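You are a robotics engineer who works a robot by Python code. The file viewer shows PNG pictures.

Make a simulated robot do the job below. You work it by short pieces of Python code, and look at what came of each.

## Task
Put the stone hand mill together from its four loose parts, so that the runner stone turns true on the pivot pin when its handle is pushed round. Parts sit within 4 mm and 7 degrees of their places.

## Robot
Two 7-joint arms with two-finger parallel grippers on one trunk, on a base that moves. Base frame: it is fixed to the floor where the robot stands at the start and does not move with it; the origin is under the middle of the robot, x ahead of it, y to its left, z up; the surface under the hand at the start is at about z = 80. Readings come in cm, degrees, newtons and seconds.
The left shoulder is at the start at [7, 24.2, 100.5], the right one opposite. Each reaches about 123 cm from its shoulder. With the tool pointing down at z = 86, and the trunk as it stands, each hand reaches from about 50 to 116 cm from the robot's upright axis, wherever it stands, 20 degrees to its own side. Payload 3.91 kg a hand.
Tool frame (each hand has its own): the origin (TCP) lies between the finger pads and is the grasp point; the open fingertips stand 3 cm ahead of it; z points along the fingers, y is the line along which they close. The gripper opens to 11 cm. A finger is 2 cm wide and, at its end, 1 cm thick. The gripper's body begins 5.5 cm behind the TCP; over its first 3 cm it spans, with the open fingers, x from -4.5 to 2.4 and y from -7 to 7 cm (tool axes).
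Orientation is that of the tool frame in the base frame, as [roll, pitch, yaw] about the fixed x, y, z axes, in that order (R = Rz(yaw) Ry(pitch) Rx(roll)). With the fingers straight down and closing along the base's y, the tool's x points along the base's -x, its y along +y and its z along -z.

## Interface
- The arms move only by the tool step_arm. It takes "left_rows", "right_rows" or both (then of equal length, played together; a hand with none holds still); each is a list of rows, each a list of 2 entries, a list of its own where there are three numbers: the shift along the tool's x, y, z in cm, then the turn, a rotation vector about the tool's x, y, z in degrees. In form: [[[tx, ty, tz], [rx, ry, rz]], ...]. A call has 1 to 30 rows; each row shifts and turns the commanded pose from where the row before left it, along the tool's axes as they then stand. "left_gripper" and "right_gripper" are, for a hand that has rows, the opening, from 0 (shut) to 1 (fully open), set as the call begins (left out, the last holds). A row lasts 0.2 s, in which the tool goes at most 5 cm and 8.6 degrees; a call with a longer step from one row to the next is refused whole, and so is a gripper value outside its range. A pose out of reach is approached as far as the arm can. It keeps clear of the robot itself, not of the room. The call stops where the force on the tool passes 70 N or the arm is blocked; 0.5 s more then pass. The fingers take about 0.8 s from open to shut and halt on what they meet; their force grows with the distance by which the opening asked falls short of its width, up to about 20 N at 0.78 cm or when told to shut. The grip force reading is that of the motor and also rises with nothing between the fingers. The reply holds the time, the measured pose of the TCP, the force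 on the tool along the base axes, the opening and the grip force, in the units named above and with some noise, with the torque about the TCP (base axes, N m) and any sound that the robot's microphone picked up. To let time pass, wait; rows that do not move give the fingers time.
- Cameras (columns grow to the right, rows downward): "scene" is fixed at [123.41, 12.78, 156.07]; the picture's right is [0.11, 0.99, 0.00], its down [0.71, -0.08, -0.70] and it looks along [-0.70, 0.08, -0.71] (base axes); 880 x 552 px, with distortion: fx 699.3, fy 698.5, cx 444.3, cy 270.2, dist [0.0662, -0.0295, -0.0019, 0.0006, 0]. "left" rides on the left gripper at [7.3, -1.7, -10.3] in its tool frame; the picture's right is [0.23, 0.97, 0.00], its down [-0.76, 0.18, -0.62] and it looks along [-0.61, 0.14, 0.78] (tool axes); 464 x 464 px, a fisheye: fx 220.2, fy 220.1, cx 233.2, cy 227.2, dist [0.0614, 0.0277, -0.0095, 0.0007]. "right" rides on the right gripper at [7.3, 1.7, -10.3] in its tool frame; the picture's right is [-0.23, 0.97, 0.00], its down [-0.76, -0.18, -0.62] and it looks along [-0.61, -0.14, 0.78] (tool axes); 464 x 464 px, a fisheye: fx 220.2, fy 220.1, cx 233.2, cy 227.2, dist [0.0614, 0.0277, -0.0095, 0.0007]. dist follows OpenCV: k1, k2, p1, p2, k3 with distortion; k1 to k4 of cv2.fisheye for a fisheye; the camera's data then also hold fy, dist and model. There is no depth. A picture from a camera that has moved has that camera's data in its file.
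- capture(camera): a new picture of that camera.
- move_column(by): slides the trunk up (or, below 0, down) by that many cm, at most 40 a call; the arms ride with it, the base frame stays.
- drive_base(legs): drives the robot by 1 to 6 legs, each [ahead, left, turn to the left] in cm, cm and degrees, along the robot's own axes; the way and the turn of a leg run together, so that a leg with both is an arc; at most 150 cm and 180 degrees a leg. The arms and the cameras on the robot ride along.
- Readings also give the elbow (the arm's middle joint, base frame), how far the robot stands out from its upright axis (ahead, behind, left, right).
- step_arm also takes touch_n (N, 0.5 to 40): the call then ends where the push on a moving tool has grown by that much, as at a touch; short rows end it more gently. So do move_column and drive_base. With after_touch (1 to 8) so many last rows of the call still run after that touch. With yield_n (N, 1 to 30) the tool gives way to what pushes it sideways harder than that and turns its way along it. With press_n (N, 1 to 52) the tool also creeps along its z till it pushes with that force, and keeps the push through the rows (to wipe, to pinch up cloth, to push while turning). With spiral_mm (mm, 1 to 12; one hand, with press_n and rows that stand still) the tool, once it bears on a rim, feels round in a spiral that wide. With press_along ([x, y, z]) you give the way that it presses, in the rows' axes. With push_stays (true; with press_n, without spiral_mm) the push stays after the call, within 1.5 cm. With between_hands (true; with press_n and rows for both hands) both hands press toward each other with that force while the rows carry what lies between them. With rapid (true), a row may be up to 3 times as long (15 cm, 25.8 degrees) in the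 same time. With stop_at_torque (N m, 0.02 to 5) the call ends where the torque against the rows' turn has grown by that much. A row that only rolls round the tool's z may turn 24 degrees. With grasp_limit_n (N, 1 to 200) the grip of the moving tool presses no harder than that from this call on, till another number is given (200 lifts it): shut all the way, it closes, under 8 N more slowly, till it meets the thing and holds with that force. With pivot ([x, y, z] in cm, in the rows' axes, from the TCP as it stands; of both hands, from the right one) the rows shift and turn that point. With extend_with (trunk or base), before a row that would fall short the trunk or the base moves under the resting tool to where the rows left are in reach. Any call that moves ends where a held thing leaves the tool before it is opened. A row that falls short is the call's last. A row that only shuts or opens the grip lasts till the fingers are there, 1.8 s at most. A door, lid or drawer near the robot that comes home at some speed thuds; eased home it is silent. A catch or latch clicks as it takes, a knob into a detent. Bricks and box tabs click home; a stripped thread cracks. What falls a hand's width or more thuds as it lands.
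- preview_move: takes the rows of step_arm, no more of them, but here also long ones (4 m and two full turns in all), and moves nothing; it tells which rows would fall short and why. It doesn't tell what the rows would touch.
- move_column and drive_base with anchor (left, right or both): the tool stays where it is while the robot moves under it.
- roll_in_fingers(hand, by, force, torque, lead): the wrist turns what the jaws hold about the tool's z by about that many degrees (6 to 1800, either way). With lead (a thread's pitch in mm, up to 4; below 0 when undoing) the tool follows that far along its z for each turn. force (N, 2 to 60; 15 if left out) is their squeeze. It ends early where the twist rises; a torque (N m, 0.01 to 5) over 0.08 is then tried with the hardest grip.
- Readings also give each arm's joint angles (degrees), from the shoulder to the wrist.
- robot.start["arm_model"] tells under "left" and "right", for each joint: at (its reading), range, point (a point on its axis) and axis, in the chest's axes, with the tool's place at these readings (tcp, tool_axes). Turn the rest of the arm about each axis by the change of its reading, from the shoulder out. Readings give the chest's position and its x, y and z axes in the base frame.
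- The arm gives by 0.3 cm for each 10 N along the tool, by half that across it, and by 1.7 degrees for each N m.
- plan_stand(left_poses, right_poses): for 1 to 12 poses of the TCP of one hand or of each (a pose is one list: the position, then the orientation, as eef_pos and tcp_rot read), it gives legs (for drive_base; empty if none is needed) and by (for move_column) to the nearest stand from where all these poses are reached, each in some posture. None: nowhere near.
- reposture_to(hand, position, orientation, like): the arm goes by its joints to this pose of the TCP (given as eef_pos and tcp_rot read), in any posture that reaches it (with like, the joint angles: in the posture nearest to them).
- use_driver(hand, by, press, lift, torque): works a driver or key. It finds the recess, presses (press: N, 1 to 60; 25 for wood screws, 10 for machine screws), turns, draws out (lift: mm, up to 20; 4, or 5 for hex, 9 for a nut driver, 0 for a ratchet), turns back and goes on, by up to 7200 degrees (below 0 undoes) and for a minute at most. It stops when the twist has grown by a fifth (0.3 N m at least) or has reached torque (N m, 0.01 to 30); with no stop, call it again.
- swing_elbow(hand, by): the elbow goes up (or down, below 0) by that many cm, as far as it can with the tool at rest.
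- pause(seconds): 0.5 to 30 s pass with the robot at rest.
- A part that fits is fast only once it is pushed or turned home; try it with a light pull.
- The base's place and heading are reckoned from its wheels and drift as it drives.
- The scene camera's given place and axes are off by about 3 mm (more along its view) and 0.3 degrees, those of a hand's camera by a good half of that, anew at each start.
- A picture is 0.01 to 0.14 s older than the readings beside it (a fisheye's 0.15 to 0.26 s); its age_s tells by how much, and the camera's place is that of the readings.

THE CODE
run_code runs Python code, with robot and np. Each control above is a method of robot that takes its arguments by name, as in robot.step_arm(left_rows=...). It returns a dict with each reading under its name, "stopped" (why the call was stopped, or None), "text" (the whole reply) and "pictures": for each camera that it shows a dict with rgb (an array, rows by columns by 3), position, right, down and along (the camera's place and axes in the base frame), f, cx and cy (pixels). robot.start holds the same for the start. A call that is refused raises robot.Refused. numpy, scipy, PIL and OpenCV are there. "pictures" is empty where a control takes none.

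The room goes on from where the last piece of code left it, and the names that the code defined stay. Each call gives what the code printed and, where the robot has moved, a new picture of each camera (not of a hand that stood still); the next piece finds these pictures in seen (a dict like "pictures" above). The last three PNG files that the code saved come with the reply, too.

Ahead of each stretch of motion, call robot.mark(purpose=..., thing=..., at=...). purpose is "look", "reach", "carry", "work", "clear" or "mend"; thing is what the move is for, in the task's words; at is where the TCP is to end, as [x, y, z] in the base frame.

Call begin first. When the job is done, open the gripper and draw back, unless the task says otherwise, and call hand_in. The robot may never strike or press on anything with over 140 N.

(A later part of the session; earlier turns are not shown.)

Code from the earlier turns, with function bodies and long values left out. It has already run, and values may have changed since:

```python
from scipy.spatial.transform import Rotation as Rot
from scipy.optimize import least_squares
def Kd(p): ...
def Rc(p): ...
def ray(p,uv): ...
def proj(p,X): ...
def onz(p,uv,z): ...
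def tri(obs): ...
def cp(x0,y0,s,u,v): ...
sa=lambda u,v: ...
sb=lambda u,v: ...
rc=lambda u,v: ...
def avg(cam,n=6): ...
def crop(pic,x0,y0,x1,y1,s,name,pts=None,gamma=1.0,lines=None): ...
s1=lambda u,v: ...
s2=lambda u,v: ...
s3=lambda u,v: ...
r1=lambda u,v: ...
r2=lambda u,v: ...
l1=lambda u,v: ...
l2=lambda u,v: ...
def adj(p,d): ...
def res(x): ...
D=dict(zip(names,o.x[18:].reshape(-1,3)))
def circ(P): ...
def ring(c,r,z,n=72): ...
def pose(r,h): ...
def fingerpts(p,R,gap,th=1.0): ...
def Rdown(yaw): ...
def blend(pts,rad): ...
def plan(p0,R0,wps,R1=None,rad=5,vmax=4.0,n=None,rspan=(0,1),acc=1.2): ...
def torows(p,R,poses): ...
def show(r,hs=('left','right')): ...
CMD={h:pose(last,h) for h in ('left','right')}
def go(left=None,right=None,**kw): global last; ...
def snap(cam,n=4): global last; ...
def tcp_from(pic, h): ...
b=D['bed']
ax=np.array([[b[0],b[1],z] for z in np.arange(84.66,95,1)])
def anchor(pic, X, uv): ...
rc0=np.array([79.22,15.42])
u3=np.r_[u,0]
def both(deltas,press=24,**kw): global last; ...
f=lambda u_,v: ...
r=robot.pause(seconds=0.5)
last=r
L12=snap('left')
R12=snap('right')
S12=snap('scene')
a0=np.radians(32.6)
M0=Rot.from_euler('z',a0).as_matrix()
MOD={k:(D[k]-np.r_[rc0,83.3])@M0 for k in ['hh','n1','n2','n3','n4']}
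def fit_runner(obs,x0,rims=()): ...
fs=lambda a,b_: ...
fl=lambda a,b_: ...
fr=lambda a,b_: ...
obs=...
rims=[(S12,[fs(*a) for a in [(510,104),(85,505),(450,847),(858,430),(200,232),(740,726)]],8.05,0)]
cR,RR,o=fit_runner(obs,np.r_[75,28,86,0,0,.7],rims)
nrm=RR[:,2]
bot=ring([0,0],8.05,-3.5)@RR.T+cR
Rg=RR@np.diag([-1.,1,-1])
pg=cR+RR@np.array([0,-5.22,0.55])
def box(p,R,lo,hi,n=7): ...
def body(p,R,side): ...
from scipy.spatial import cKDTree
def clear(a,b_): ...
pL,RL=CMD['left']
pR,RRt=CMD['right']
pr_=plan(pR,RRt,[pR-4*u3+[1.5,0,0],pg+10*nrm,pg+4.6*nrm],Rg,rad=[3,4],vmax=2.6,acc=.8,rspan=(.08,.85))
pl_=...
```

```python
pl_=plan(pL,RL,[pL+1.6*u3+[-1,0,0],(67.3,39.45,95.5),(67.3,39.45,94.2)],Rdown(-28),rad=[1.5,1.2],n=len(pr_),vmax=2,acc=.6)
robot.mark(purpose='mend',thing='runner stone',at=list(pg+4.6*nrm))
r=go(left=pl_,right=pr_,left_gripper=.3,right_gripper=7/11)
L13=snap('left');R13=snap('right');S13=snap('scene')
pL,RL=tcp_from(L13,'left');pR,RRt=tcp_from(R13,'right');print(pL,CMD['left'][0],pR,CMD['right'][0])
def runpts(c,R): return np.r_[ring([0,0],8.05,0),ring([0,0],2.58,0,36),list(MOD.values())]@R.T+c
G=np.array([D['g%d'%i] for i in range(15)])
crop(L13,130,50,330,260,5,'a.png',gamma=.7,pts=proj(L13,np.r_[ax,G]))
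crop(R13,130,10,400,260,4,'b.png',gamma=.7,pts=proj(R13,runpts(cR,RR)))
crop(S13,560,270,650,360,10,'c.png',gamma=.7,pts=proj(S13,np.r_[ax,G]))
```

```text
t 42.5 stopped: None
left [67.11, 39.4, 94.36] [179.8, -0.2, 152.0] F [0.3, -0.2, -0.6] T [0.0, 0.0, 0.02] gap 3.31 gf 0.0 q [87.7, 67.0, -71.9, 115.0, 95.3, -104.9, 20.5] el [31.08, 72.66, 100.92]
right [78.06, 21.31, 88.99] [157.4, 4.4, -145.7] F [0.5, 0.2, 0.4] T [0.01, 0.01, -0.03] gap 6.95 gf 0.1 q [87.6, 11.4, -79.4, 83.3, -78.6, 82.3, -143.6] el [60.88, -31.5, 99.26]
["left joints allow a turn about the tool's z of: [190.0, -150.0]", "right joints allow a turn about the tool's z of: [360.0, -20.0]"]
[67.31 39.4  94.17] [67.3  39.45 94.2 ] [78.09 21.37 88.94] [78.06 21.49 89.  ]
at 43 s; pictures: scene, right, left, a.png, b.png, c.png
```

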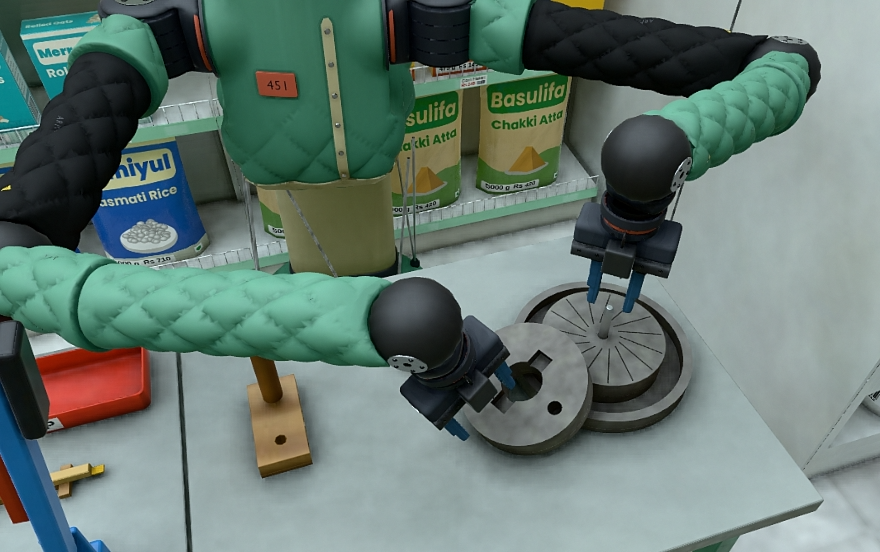

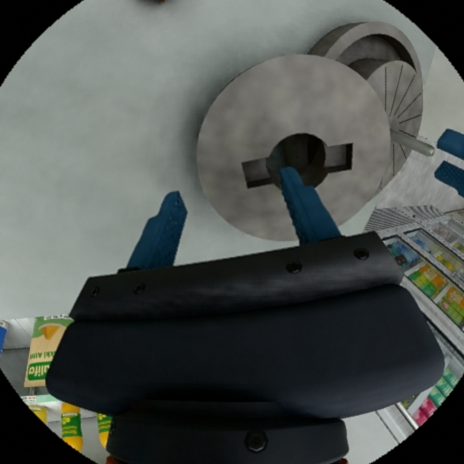

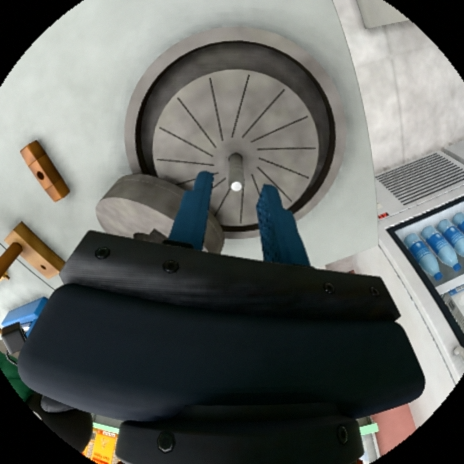

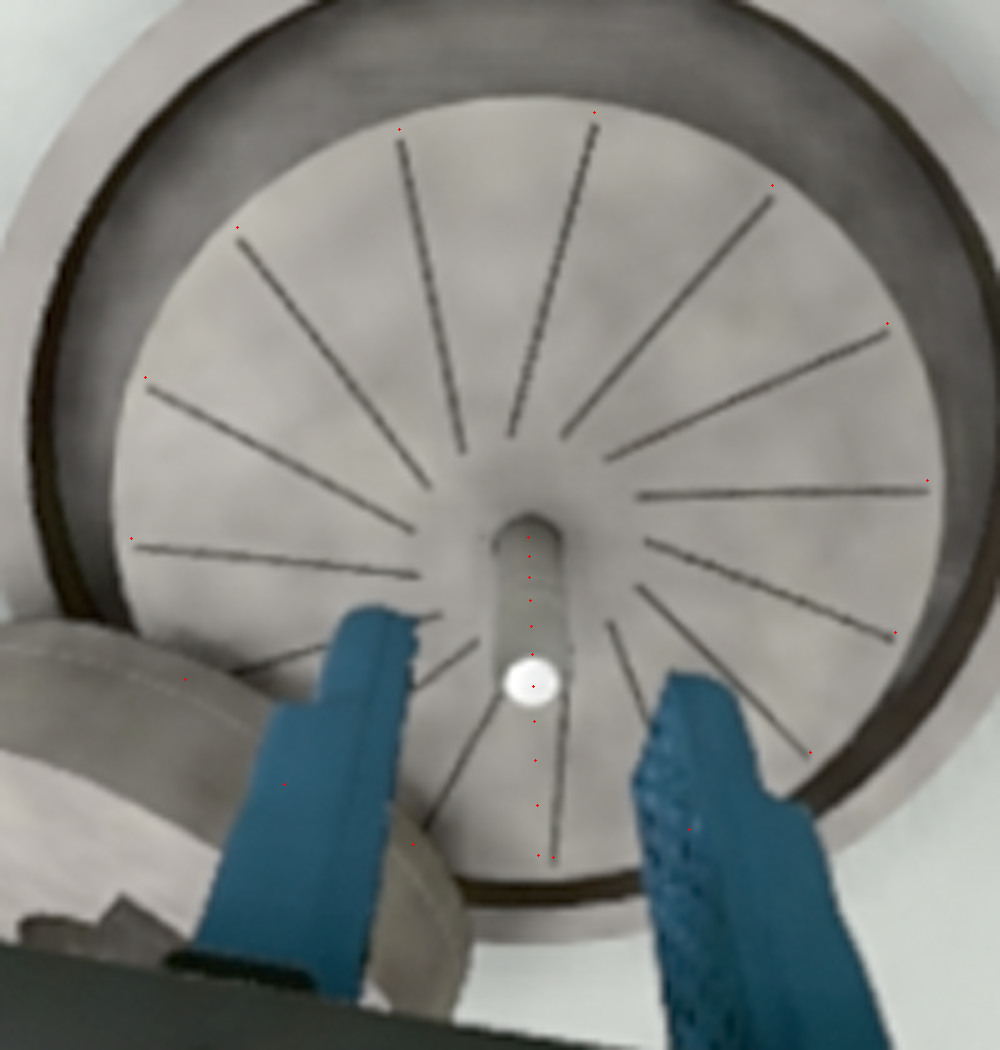

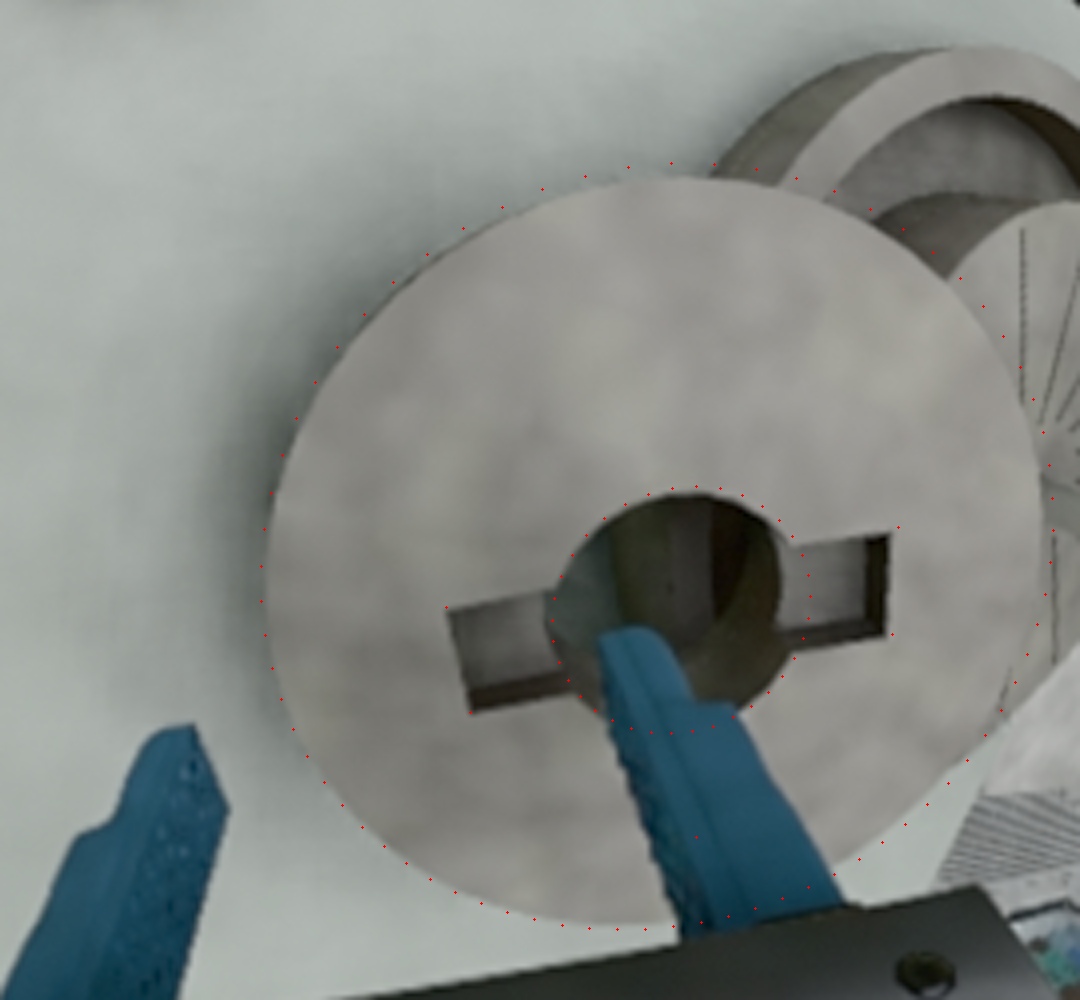

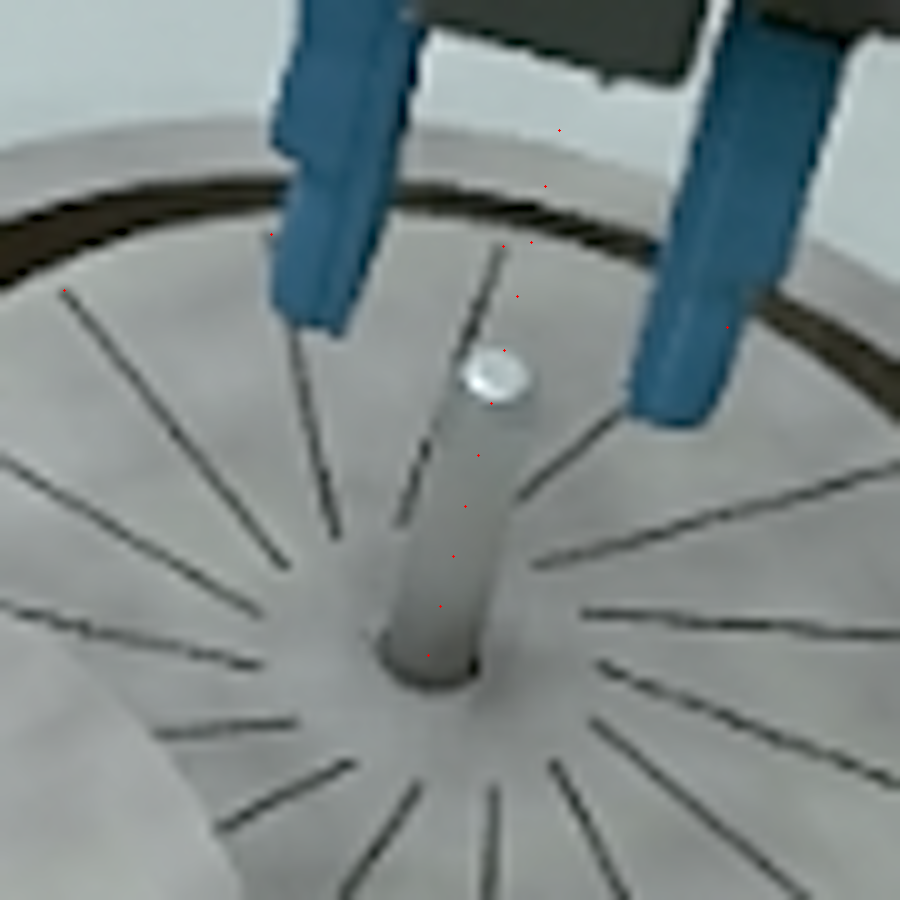

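```python
def fk(r,h,q=None):
    m=robot.start['arm_model'][h]; q=np.array(r[h+'_joint angles'] if q is None else q); dq=np.radians(q-np.array(m['at']))
    Rm=np.eye(3);t=np.zeros(3);pts=[]
    for a,p,d in zip(m['axis'],m['point'],dq):
        p=np.array(p);pts.append(Rm@p+t); Q=Rot.from_rotvec(np.array(a)/np.linalg.norm(a)*d).as_matrix()
        t=Rm@(p-Q@p)+t; Rm=Rm@Q
    pts.append(Rm@np.array(m['tcp'])+t)
    A=np.array(r['chest axes']).T
    return np.array(pts)@A.T+np.array(r['chest position'])
J=fk(last,'right');print(J)
def segd(P,a,b_):
    t=np.clip((P-a)@(b_-a)/((b_-a)@(b_-a)),0,1); c=a+t*(b_-a); return np.linalg.norm(P-c),c
print(segd(D['han'],J[4],J[5]))
fr=lambda a,b_:cp(130,10,4,a,b_)
obs=[(R13,{'n1':fr(891,531),'n2':fr(886,637),'n3':fr(444,609),'n4':fr(471,715)},1)]
rims=[(R13,[fr(*a) for a in [(690,177),(266,600),(640,925),(1043,520),(945,275),(345,815),(400,290)]],8.05,0)]
c2,R2_,o=fit_runner(obs,np.r_[cR,Rot.from_matrix(RR).as_rotvec()],rims)
print(c2,c2-cR,(c2-cR)@RR,np.degrees(Rot.from_matrix(RR.T@R2_).as_rotvec()),np.abs(o.fun).max())
```

```text
[[  7.14 -15.44 100.79]
 [  7.14 -24.1  100.81]
 [ 23.03 -27.3  100.13]
 [ 60.85 -31.21  99.21]
 [ 69.4  -17.43 101.67]
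 [ 80.1   14.27 107.38]
 [ 79.28  16.25 102.31]
 [ 77.26  21.1   89.88]]
(np.float64(10.95631602949248), array([ 73.21,  -6.16, 103.7 ]))
[74.51 27.36 86.08] [ 0.1   0.14 -0.17] [ 0.15 -0.02 -0.19] [-0.88  0.7  -0.33] 0.7020330384231102
at 43 s; pictures: none, as the robot has not moved
```

```python
robot.mark(purpose='mend',thing='runner stone',at=list(pg))
r=robot.swing_elbow(hand='right',by=6);last=r;show(r,['right'])
pg2=pg+RR@np.array([.15,0,-.1])
CMD['right']=(pR,CMD['right'][1])
pr_=plan(*CMD['right'],[pg2+3*nrm,pg2],Rg,rad=1,vmax=1.3,acc=.6)
pl_=plan(*CMD['left'],[(67.32,39.47,91.0)],n=len(pr_),vmax=1.3,acc=.6)
r=go(left=pl_,right=pr_)
r=go(left=[CMD['left']],right=[CMD['right']],left_gripper=0,right_gripper=0)
```

```text
t 43.6 stopped: None
right [78.08, 21.28, 88.96] [157.4, 4.4, -145.8] F [0.0, -1.1, -0.1] T [0.01, 0.0, -0.03] gap 6.95 gf 0.1 q [94.1, 12.1, -88.4, 83.3, -71.0, 75.6, -145.4] el [60.35, -32.05, 104.65]
[]
t 45.3 stopped: None
left [67.3, 39.63, 91.21] [179.8, -0.2, 152.0] F [-0.7, -0.1, -0.2] T [-0.01, 0.01, -0.02] gap 3.31 gf 0.0 q [86.4, 67.7, -73.6, 115.6, 93.7, -102.4, 20.0] el [30.81, 72.87, 100.03]
right [77.35, 23.29, 84.79] [157.5, 4.5, -145.7] F [-0.6, 0.4, -0.1] T [-0.02, -0.02, 0.01] gap 6.95 gf 0.0 q [92.5, 10.5, -90.6, 82.9, -72.3, 72.8, -145.1] el [60.89, -30.27, 102.65]
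["left joints allow a turn about the tool's z of: [190.0, -150.0]", "right joints allow a turn about the tool's z of: [360.0, -20.0]"]
t 46.5 stopped: None
left [67.29, 39.63, 91.21] [179.9, -0.2, 152.0] F [0.4, -1.3, -0.5] T [-0.03, 0.04, 0.0] gap 1.12 gf 20.1 q [86.4, 67.7, -73.6, 115.5, 93.8, -102.3, 20.0] el [30.93, 73.0, 100.0]
right [77.3, 23.32, 84.81] [157.7, 4.6, -145.5] F [-0.3, 0.3, 1.5] T [-0.01, -0.05, 0.06] gap 5.66 gf 19.9 q [92.6, 10.4, -90.6, 83.0, -72.5, 72.9, -145.3] el [60.81, -30.55, 102.75]
["left joints allow a turn about the tool's z of: [190.0, -150.0]", "right joints allow a turn about the tool's z of: [360.0, -20.0]"]
at 47 s; pictures: scene, right, left
```

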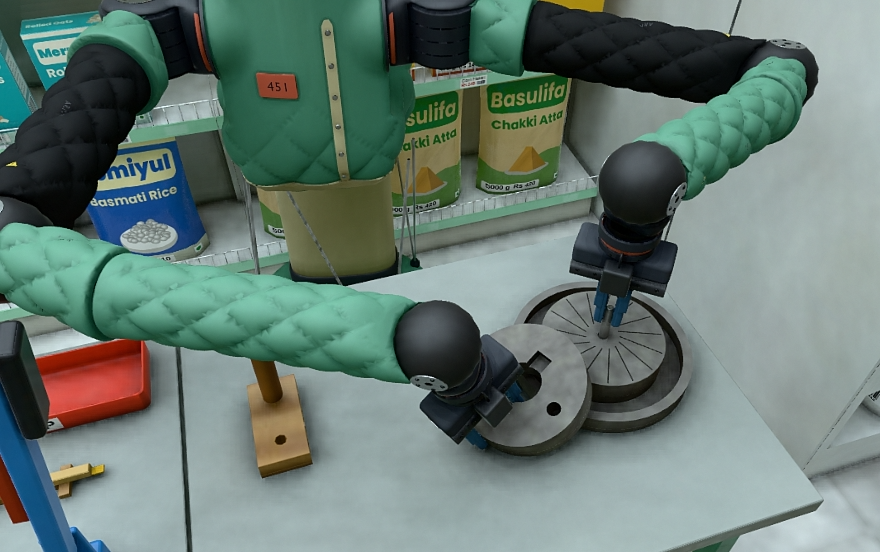

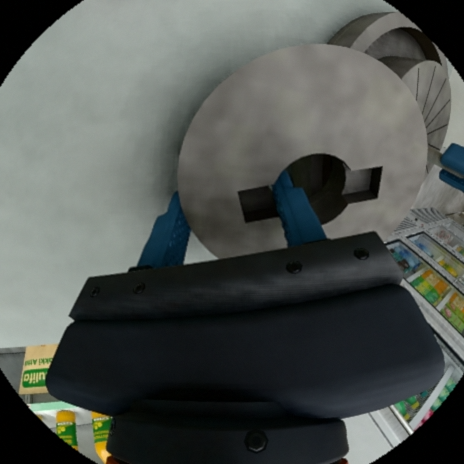

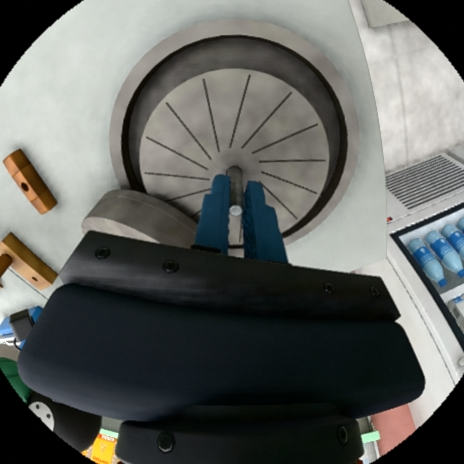

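```python
Lref=snap('left');pinCMD=CMD['left'];pinMeas=tcp_from(Lref,'left');print(pinMeas[0])
p,R=CMD['left']
robot.mark(purpose='mend',thing='pivot pin',at=[64,54,97.5])
r=go(left=[(p+[0,0,z],R) for z in np.arange(.5,3.1,.5)],touch_n=10)
if r['stopped'] is None:
    r=go(left=plan(*CMD['left'],[(p[0],p[1],97.5),(64,54,97.5)],rad=3,vmax=3.5,acc=1))
R14=snap('right');S14=snap('scene');L14=snap('left')
crop(R14,160,10,464,280,3,'b.png',gamma=.7)
crop(S14,445,305,615,470,6,'c.png',gamma=.7,pts=proj(S14,runpts(cR,RR)))
```

```text
[67.33 39.7  91.14]
t 48.1 stopped: None
left [67.0, 39.44, 94.13] [179.8, -0.2, 152.0] F [0.5, -0.2, -0.1] T [0.01, 0.01, 0.01] gap 1.12 gf 20.0 q [87.8, 67.1, -72.4, 115.1, 95.3, -104.5, 20.4] el [31.24, 72.78, 101.11]
["left joints allow a turn about the tool's z of: [190.0, -150.0]"]
t 50.4 stopped: None
left [63.69, 54.06, 97.62] [179.8, -0.2, 152.0] F [-0.6, 0.0, -0.4] T [0.04, -0.01, 0.02] gap 1.12 gf 19.8 q [87.3, 78.5, -68.1, 111.0, 95.9, -108.0, 5.3] el [21.3, 76.68, 101.87]
["left joints allow a turn about the tool's z of: [170.0, -160.0]"]
at 50 s; pictures: scene, left, b.png, c.png
```

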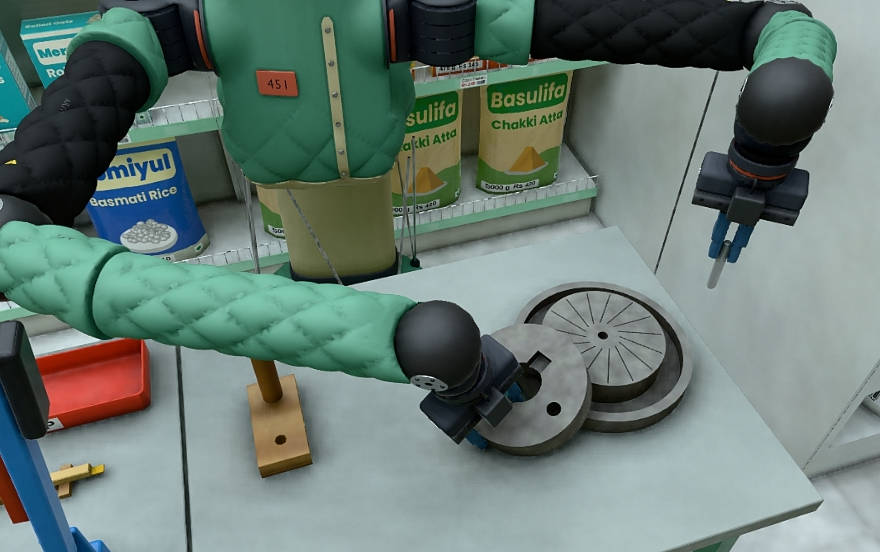

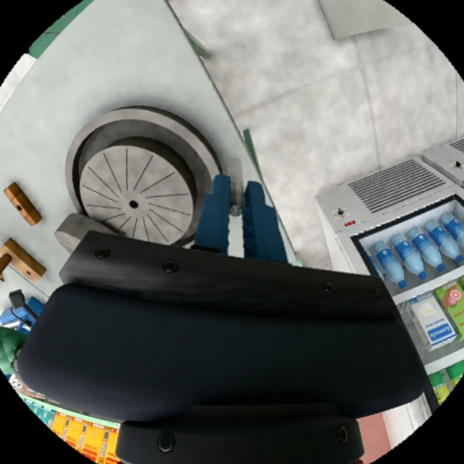

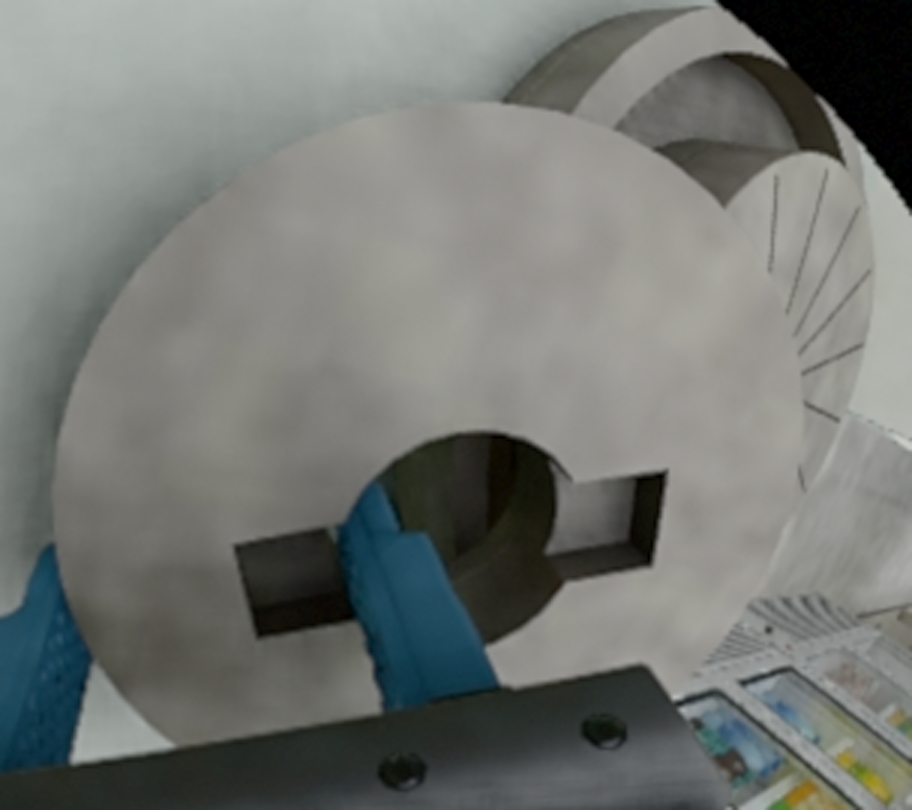

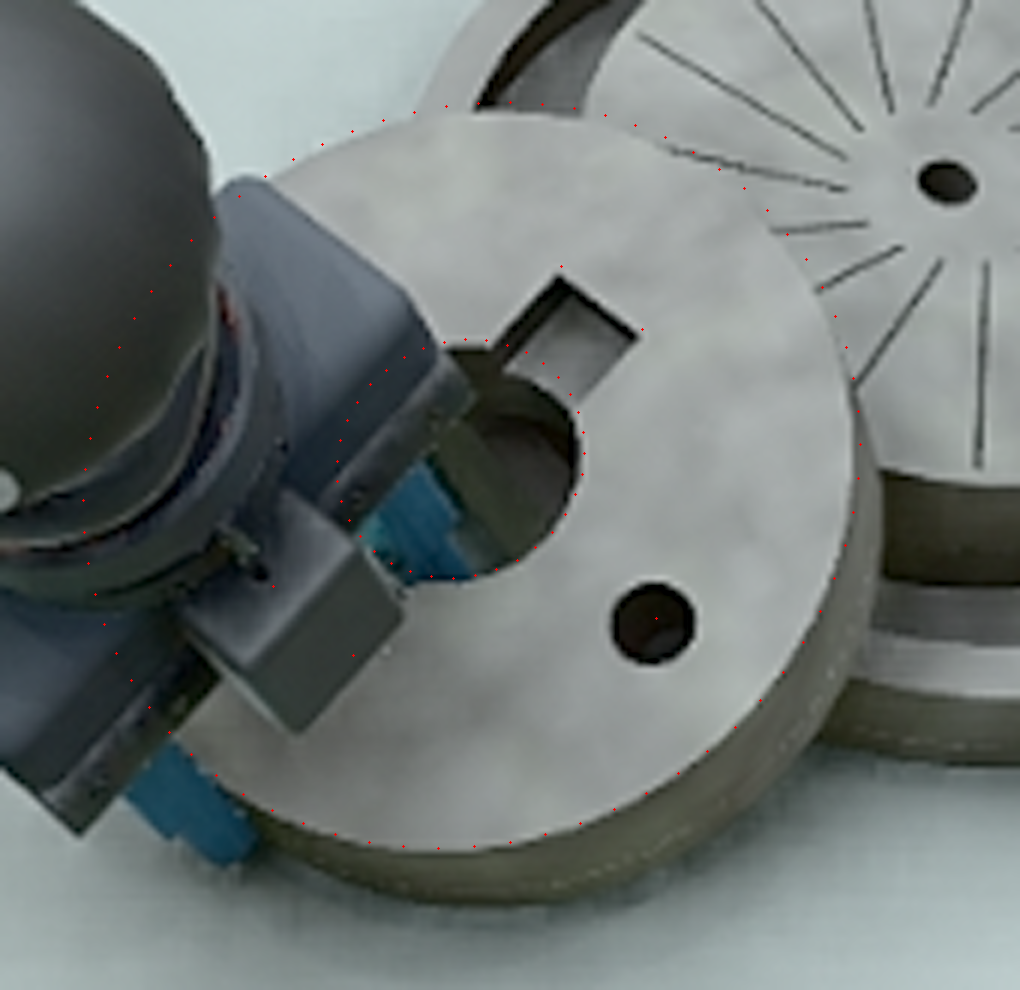

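```python
dd=np.r_[nrm[:2]/np.linalg.norm(nrm[:2]),0]
pv_=np.r_[b[:2],84.66]+8.06*dd
axis=np.cross(nrm,[0,0,1.]);ang=np.arcsin(np.linalg.norm(axis));axis/=np.linalg.norm(axis)
p,R=CMD['right']
cLevel=pv_+Rot.from_rotvec(axis*ang).as_matrix()@(cR-pv_); print(pv_,cLevel)
push=np.r_[b[:2]-cLevel[:2],0];e=push/np.linalg.norm(push);print(push)
w=np.minimum(np.minimum(np.arange(12)+.6,12-np.arange(12)-.4),3);fr_=np.cumsum(w)/w.sum()
ps=[]
for f_ in fr_:
    Q=Rot.from_rotvec(axis*ang*f_).as_matrix()
    sl=Rot.from_rotvec(axis*ang*(f_-1)).as_matrix()@e*1.5*f_**2
    ps.append((pv_+Q@(p-pv_)+sl,Q@R))
print(ps[-1][0],Rot.from_matrix(ps[-1][1]).as_euler('xyz',degrees=True))
pv=robot.preview_move(right_rows=torows(p,R,ps+[(ps[-1][0]+push-1.5*e,ps[-1][1])]))['text'];print(pv)
if 'every row' in pv:
    robot.mark(purpose='carry',thing='runner stone',at=list(ps[-1][0]))
    r=go(right=ps)
    R15=snap('right');S15=snap('scene');L15=snap('left')
    crop(R15,160,10,464,280,3,'b.png',gamma=.7)
    crop(S15,445,265,655,470,5,'c.png',gamma=.7,pts=proj(S15,runpts(cLevel+1.5*e,Rot.from_rotvec(axis*ang).as_matrix()@RR)))
```

```text
[70.42 32.12 84.66] [73.97 28.23 88.5 ]
[-6.77 11.28  0.  ]
[76.33 25.34 88.95] [-180.      0.   -144.76]
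every row is in reach
t 53.0 stopped: None
right [76.39, 25.3, 88.85] [179.2, 0.0, -144.6] F [2.4, -4.9, -0.1] T [0.4, 0.19, 0.06] gap 5.66 gf 19.7 q [101.7, 2.7, -96.9, 80.2, -77.1, 84.8, -139.1] el [60.1, -23.03, 111.48]
["right joints allow a turn about the tool's z of: [330.0, -30.0]"]
at 53 s; pictures: scene, right, b.png, c.png
```

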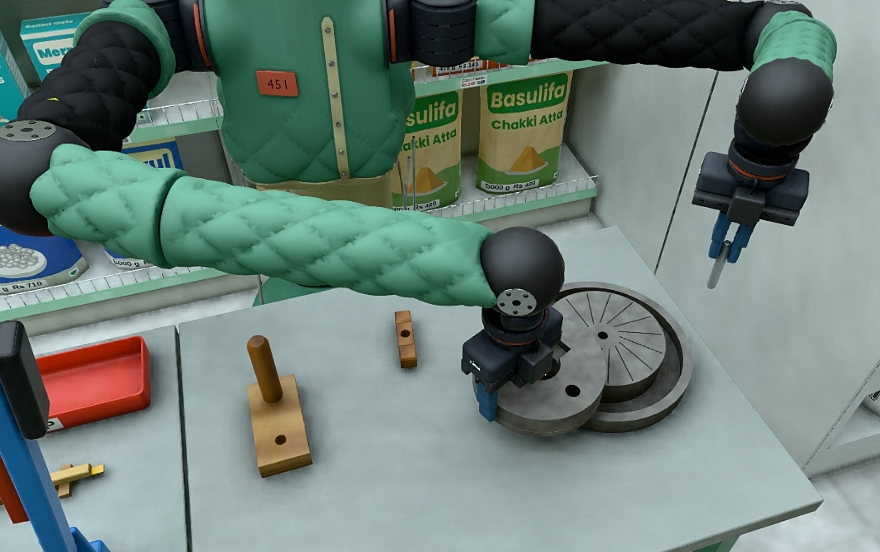

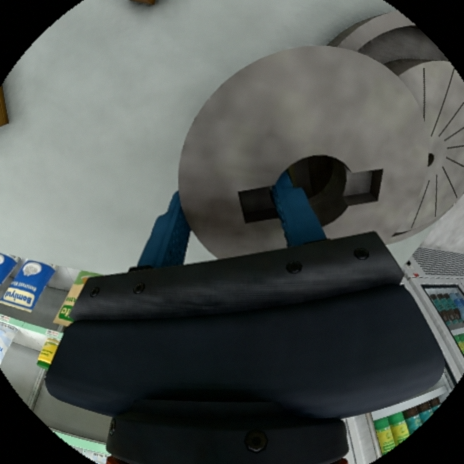

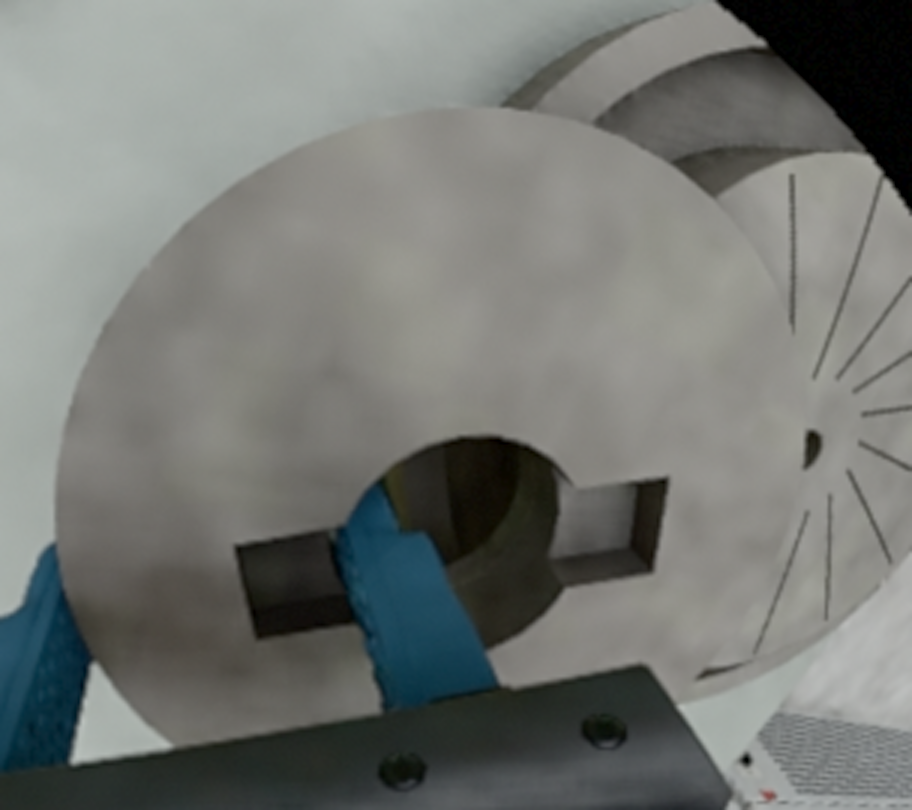

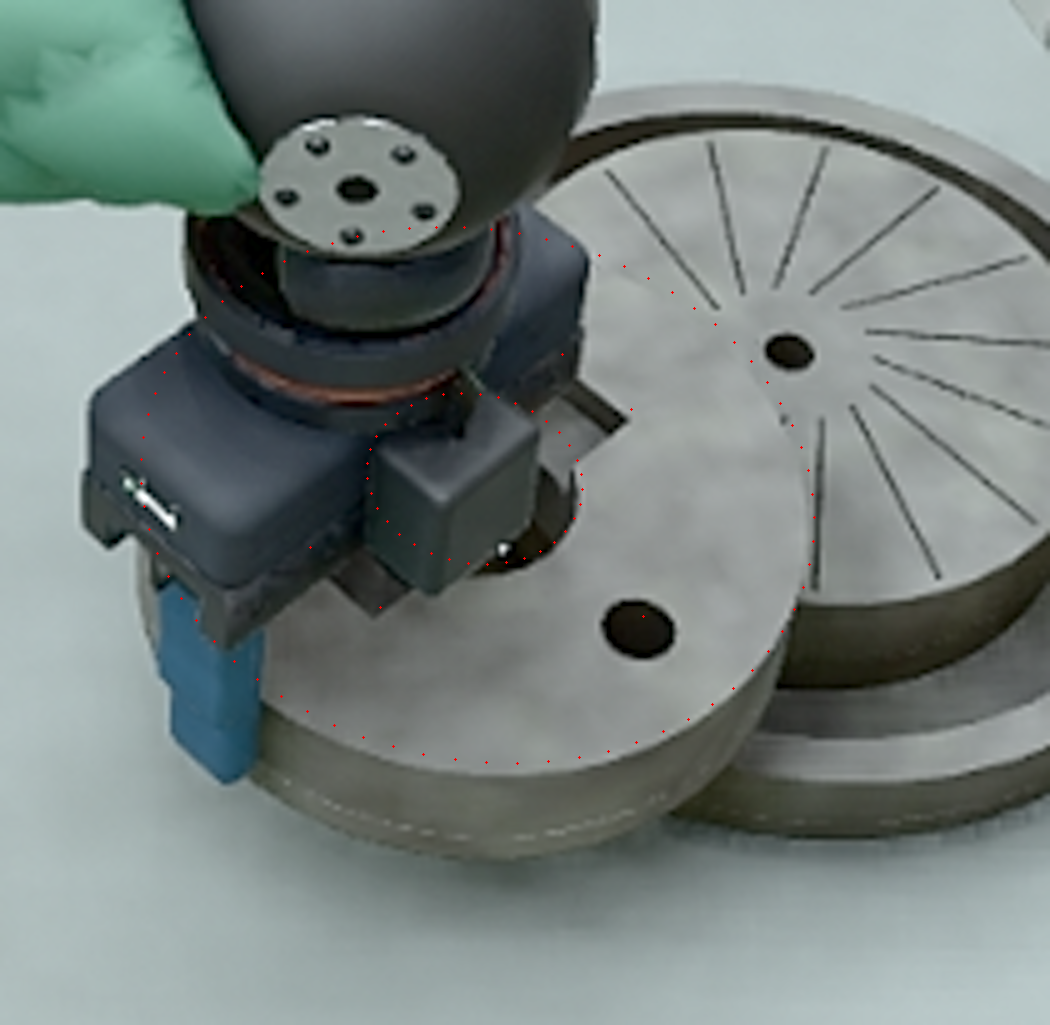

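```python
fs=lambda a,b_:cp(445,265,5,a,b_)
print(circ(onz(S15,[fs(*a) for a in [(500,776),(806,530),(700,726),(300,720),(137,580)]],88.16)))
hh=onz(S15,fs(639,629),88.16)[0];n2=onz(S15,fs(630,420),88.16)[0];n4=onz(S15,fs(376,616),88.16)[0]
print(hh,(n2+n4)/2)
cn=hh-((hh-(n2+n4)/2)/np.linalg.norm(hh-(n2+n4)/2))*5.39;print(cn)
push=np.r_[b[:2]-cn[:2],0];e=push/np.linalg.norm(push);push=push-0.3*e;print(push)
p,R=CMD['right']
n=int(np.ceil(np.linalg.norm(push)/.5))
ps=[(p+push*k/n+[0,0,.05],R) for k in range(1,n+1)]
robot.mark(purpose='carry',thing='runner stone',at=list(ps[-1][0]))
r=go(right=ps,touch_n=20)
R16=snap('right');S16=snap('scene');L16=snap('left')
top=np.r_[ring(b,8.05,88.16),ring(b,2.58,88.16,36),ring(b,8.05,84.66),[b]]
crop(R16,160,10,464,280,3,'b.png',gamma=.7,pts=proj(R16,top))
crop(L16,40,90,240,270,5,'a.png',gamma=.7,pts=proj(L16,top))
crop(S16,500,250,710,440,5,'c.png',gamma=.7,pts=proj(S16,top))
```

```text
(array([73.  , 29.25]), np.float64(8.328290688678356), np.float64(0.14224106851381033))
[77.73 32.52 88.16] [74.19 30.13 88.16]
[73.27 29.5  88.16]
[-5.92  9.75  0.  ]
t 58.1 stopped: None
right [70.53, 34.79, 88.98] [-180.0, 0.0, -144.7] F [3.1, -3.0, -2.0] T [0.16, -0.14, -0.02] gap 5.66 gf 19.0 q [102.8, -6.3, -96.8, 77.3, -76.3, 84.6, -133.1] el [59.06, -14.43, 112.56]
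["right joints allow a turn about the tool's z of: [310.0, -30.0]"]
at 58 s; pictures: scene, right, b.png, a.png, c.png
```

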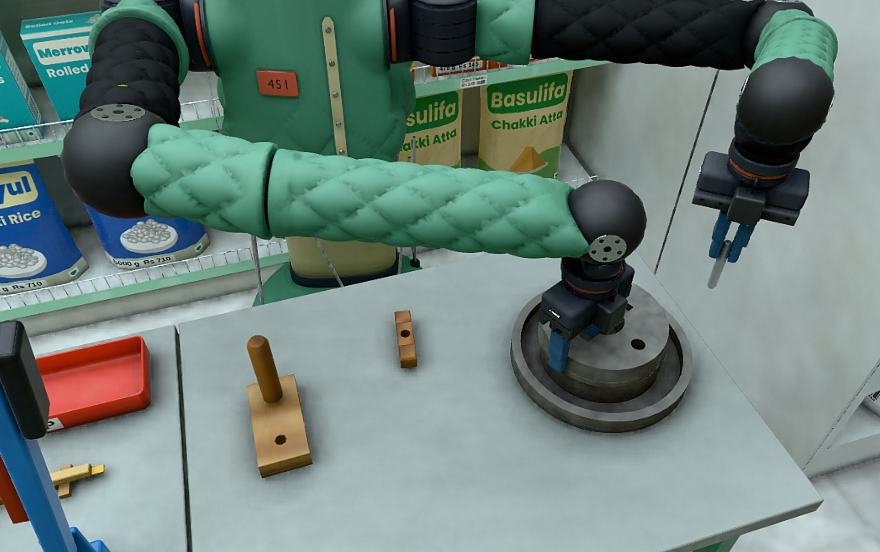

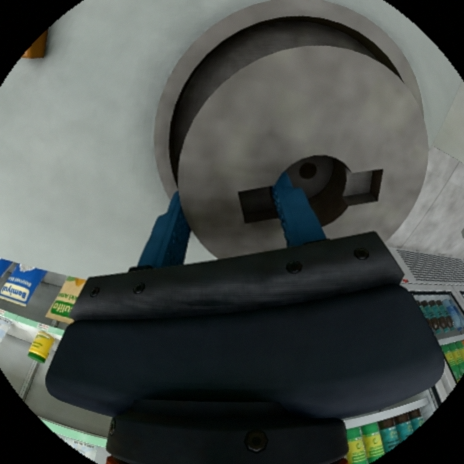

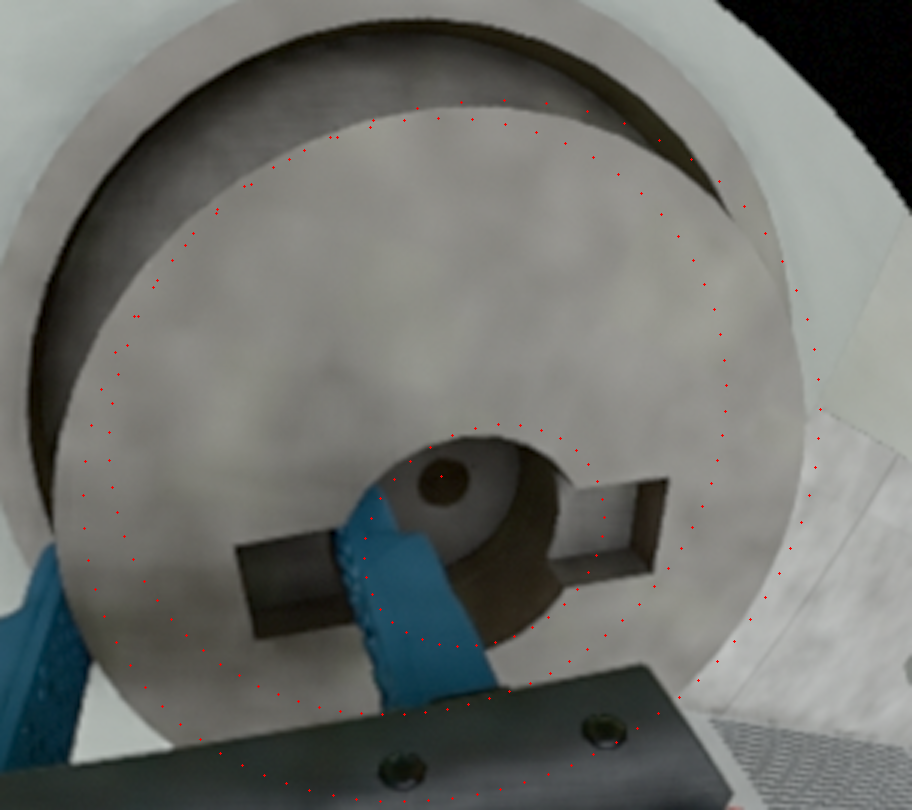

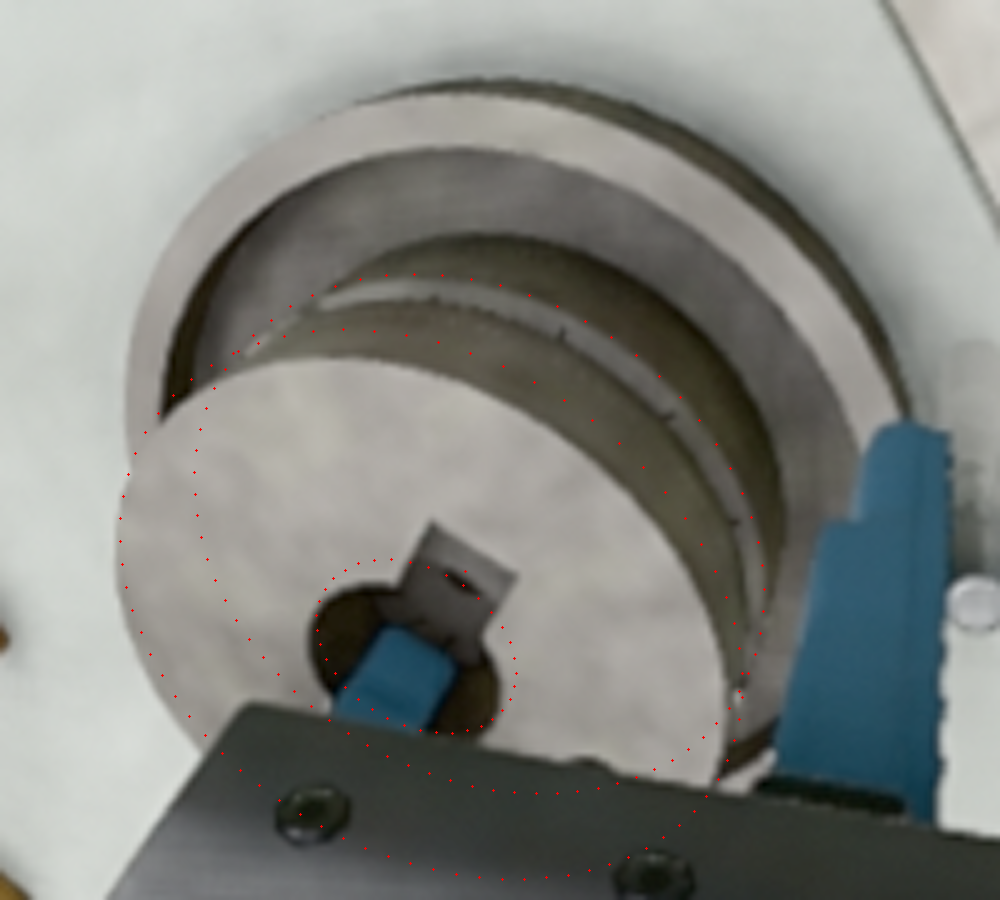

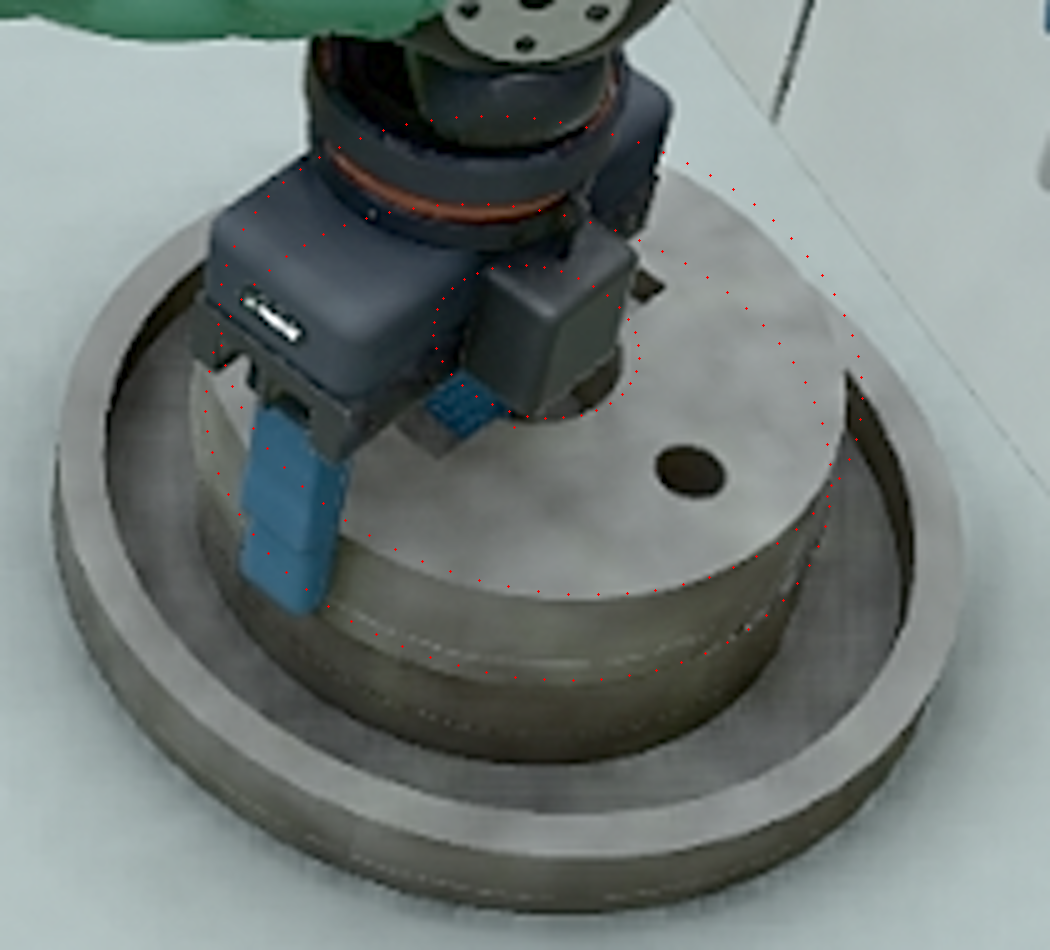

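```python
MOD.update({'n1':np.array([-1.15,4.43,0]),'n2':np.array([1.15,4.43,0]),'n3':np.array([-1.15,-4.43,0]),'n4':np.array([1.15,-4.43,0]),'hh':np.array([5.39,0,0])})
fr=lambda a,b_:cp(160,10,3,a,b_); fl=lambda a,b_:cp(40,90,5,a,b_); fs=lambda a,b_:cp(500,250,5,a,b_)
x0=np.r_[67.4,39.1,88.16,0,0,.61]
c,R,o=fit_runner([(R16,{'n1':fr(670,477),'n2':fr(655,571),'n3':fr(234,547),'n4':fr(255,639)},1)],x0,[(R16,[fr(*a) for a in [(475,105),(55,510),(805,420),(650,148),(160,248),(170,742),(700,680)]],8.05,0)])
print(c,np.degrees(Rot.from_matrix(R).as_rotvec()),np.abs(o.fun).max())
rr=ray(R16,fr(443,482))[0]@R; o_=(R16['position']-c)@R; h_=o_+rr*(-3.5-o_[2])/rr[2]; print('hole in runner frame',h_,'world',R@np.r_[h_[:2],0])
A=circ(onz(S16,[fs(*a) for a in [(580,601),(846,375),(760,540),(400,560),(770,238),(828,465)]],88.16));print('scene',A,b[:2]-A[0],onz(S16,fs(690,471),88.16))
A=circ(onz(L16,[fl(*a) for a in [(345,357),(115,545),(727,725),(600,458),(200,388),(170,700)]],88.16));B=onz(L16,fl(459,579),84.66)[0];print('left',A,B[:2]-A[0])
```

```text
[67.57 39.05 88.37] [ 1.02 -0.14 35.11] 0.757911255549601
hole in runner frame [ 0.    0.53 -3.5 ] world [-0.3   0.43  0.01]
scene (array([67.26, 39.06]), np.float64(8.018511743490883), np.float64(0.07648594326968253)) [-0.06  0.45] [[71.77 42.12 88.16]]
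left (array([67.51, 39.07]), np.float64(7.993726104039275), np.float64(0.0652194174672493)) [-0.14  0.14]
at 58 s; pictures: none, as the robot has not moved
```

```python
p,R=CMD['right'];d=np.array([-.23,.45,0])
robot.mark(purpose='carry',thing='runner stone',at=list(p+d))
r=go(right=[(p+d*f_,R) for f_ in (.35,.75,1,1,1)])
R16=snap('right');S16=snap('scene');L16=snap('left')
crop(R16,230,130,400,240,6,'b.png',gamma=.6,pts=proj(R16,top))
crop(L16,40,90,240,270,5,'a.png',gamma=.7,pts=proj(L16,top))
crop(S16,500,250,710,440,5,'c.png',gamma=.7,pts=proj(S16,top))
```

```text
t 59.2 stopped: None
right [70.18, 35.24, 88.99] [179.9, -0.2, -144.7] F [1.5, -3.9, -0.7] T [-0.37, -0.15, -0.03] gap 5.66 gf 19.6 q [102.8, -6.7, -96.6, 77.1, -76.2, 84.6, -133.0] el [58.87, -14.46, 112.26]
["right joints allow a turn about the tool's z of: [310.0, -40.0]"]
at 59 s; pictures: scene, right, b.png, a.png, c.png
```

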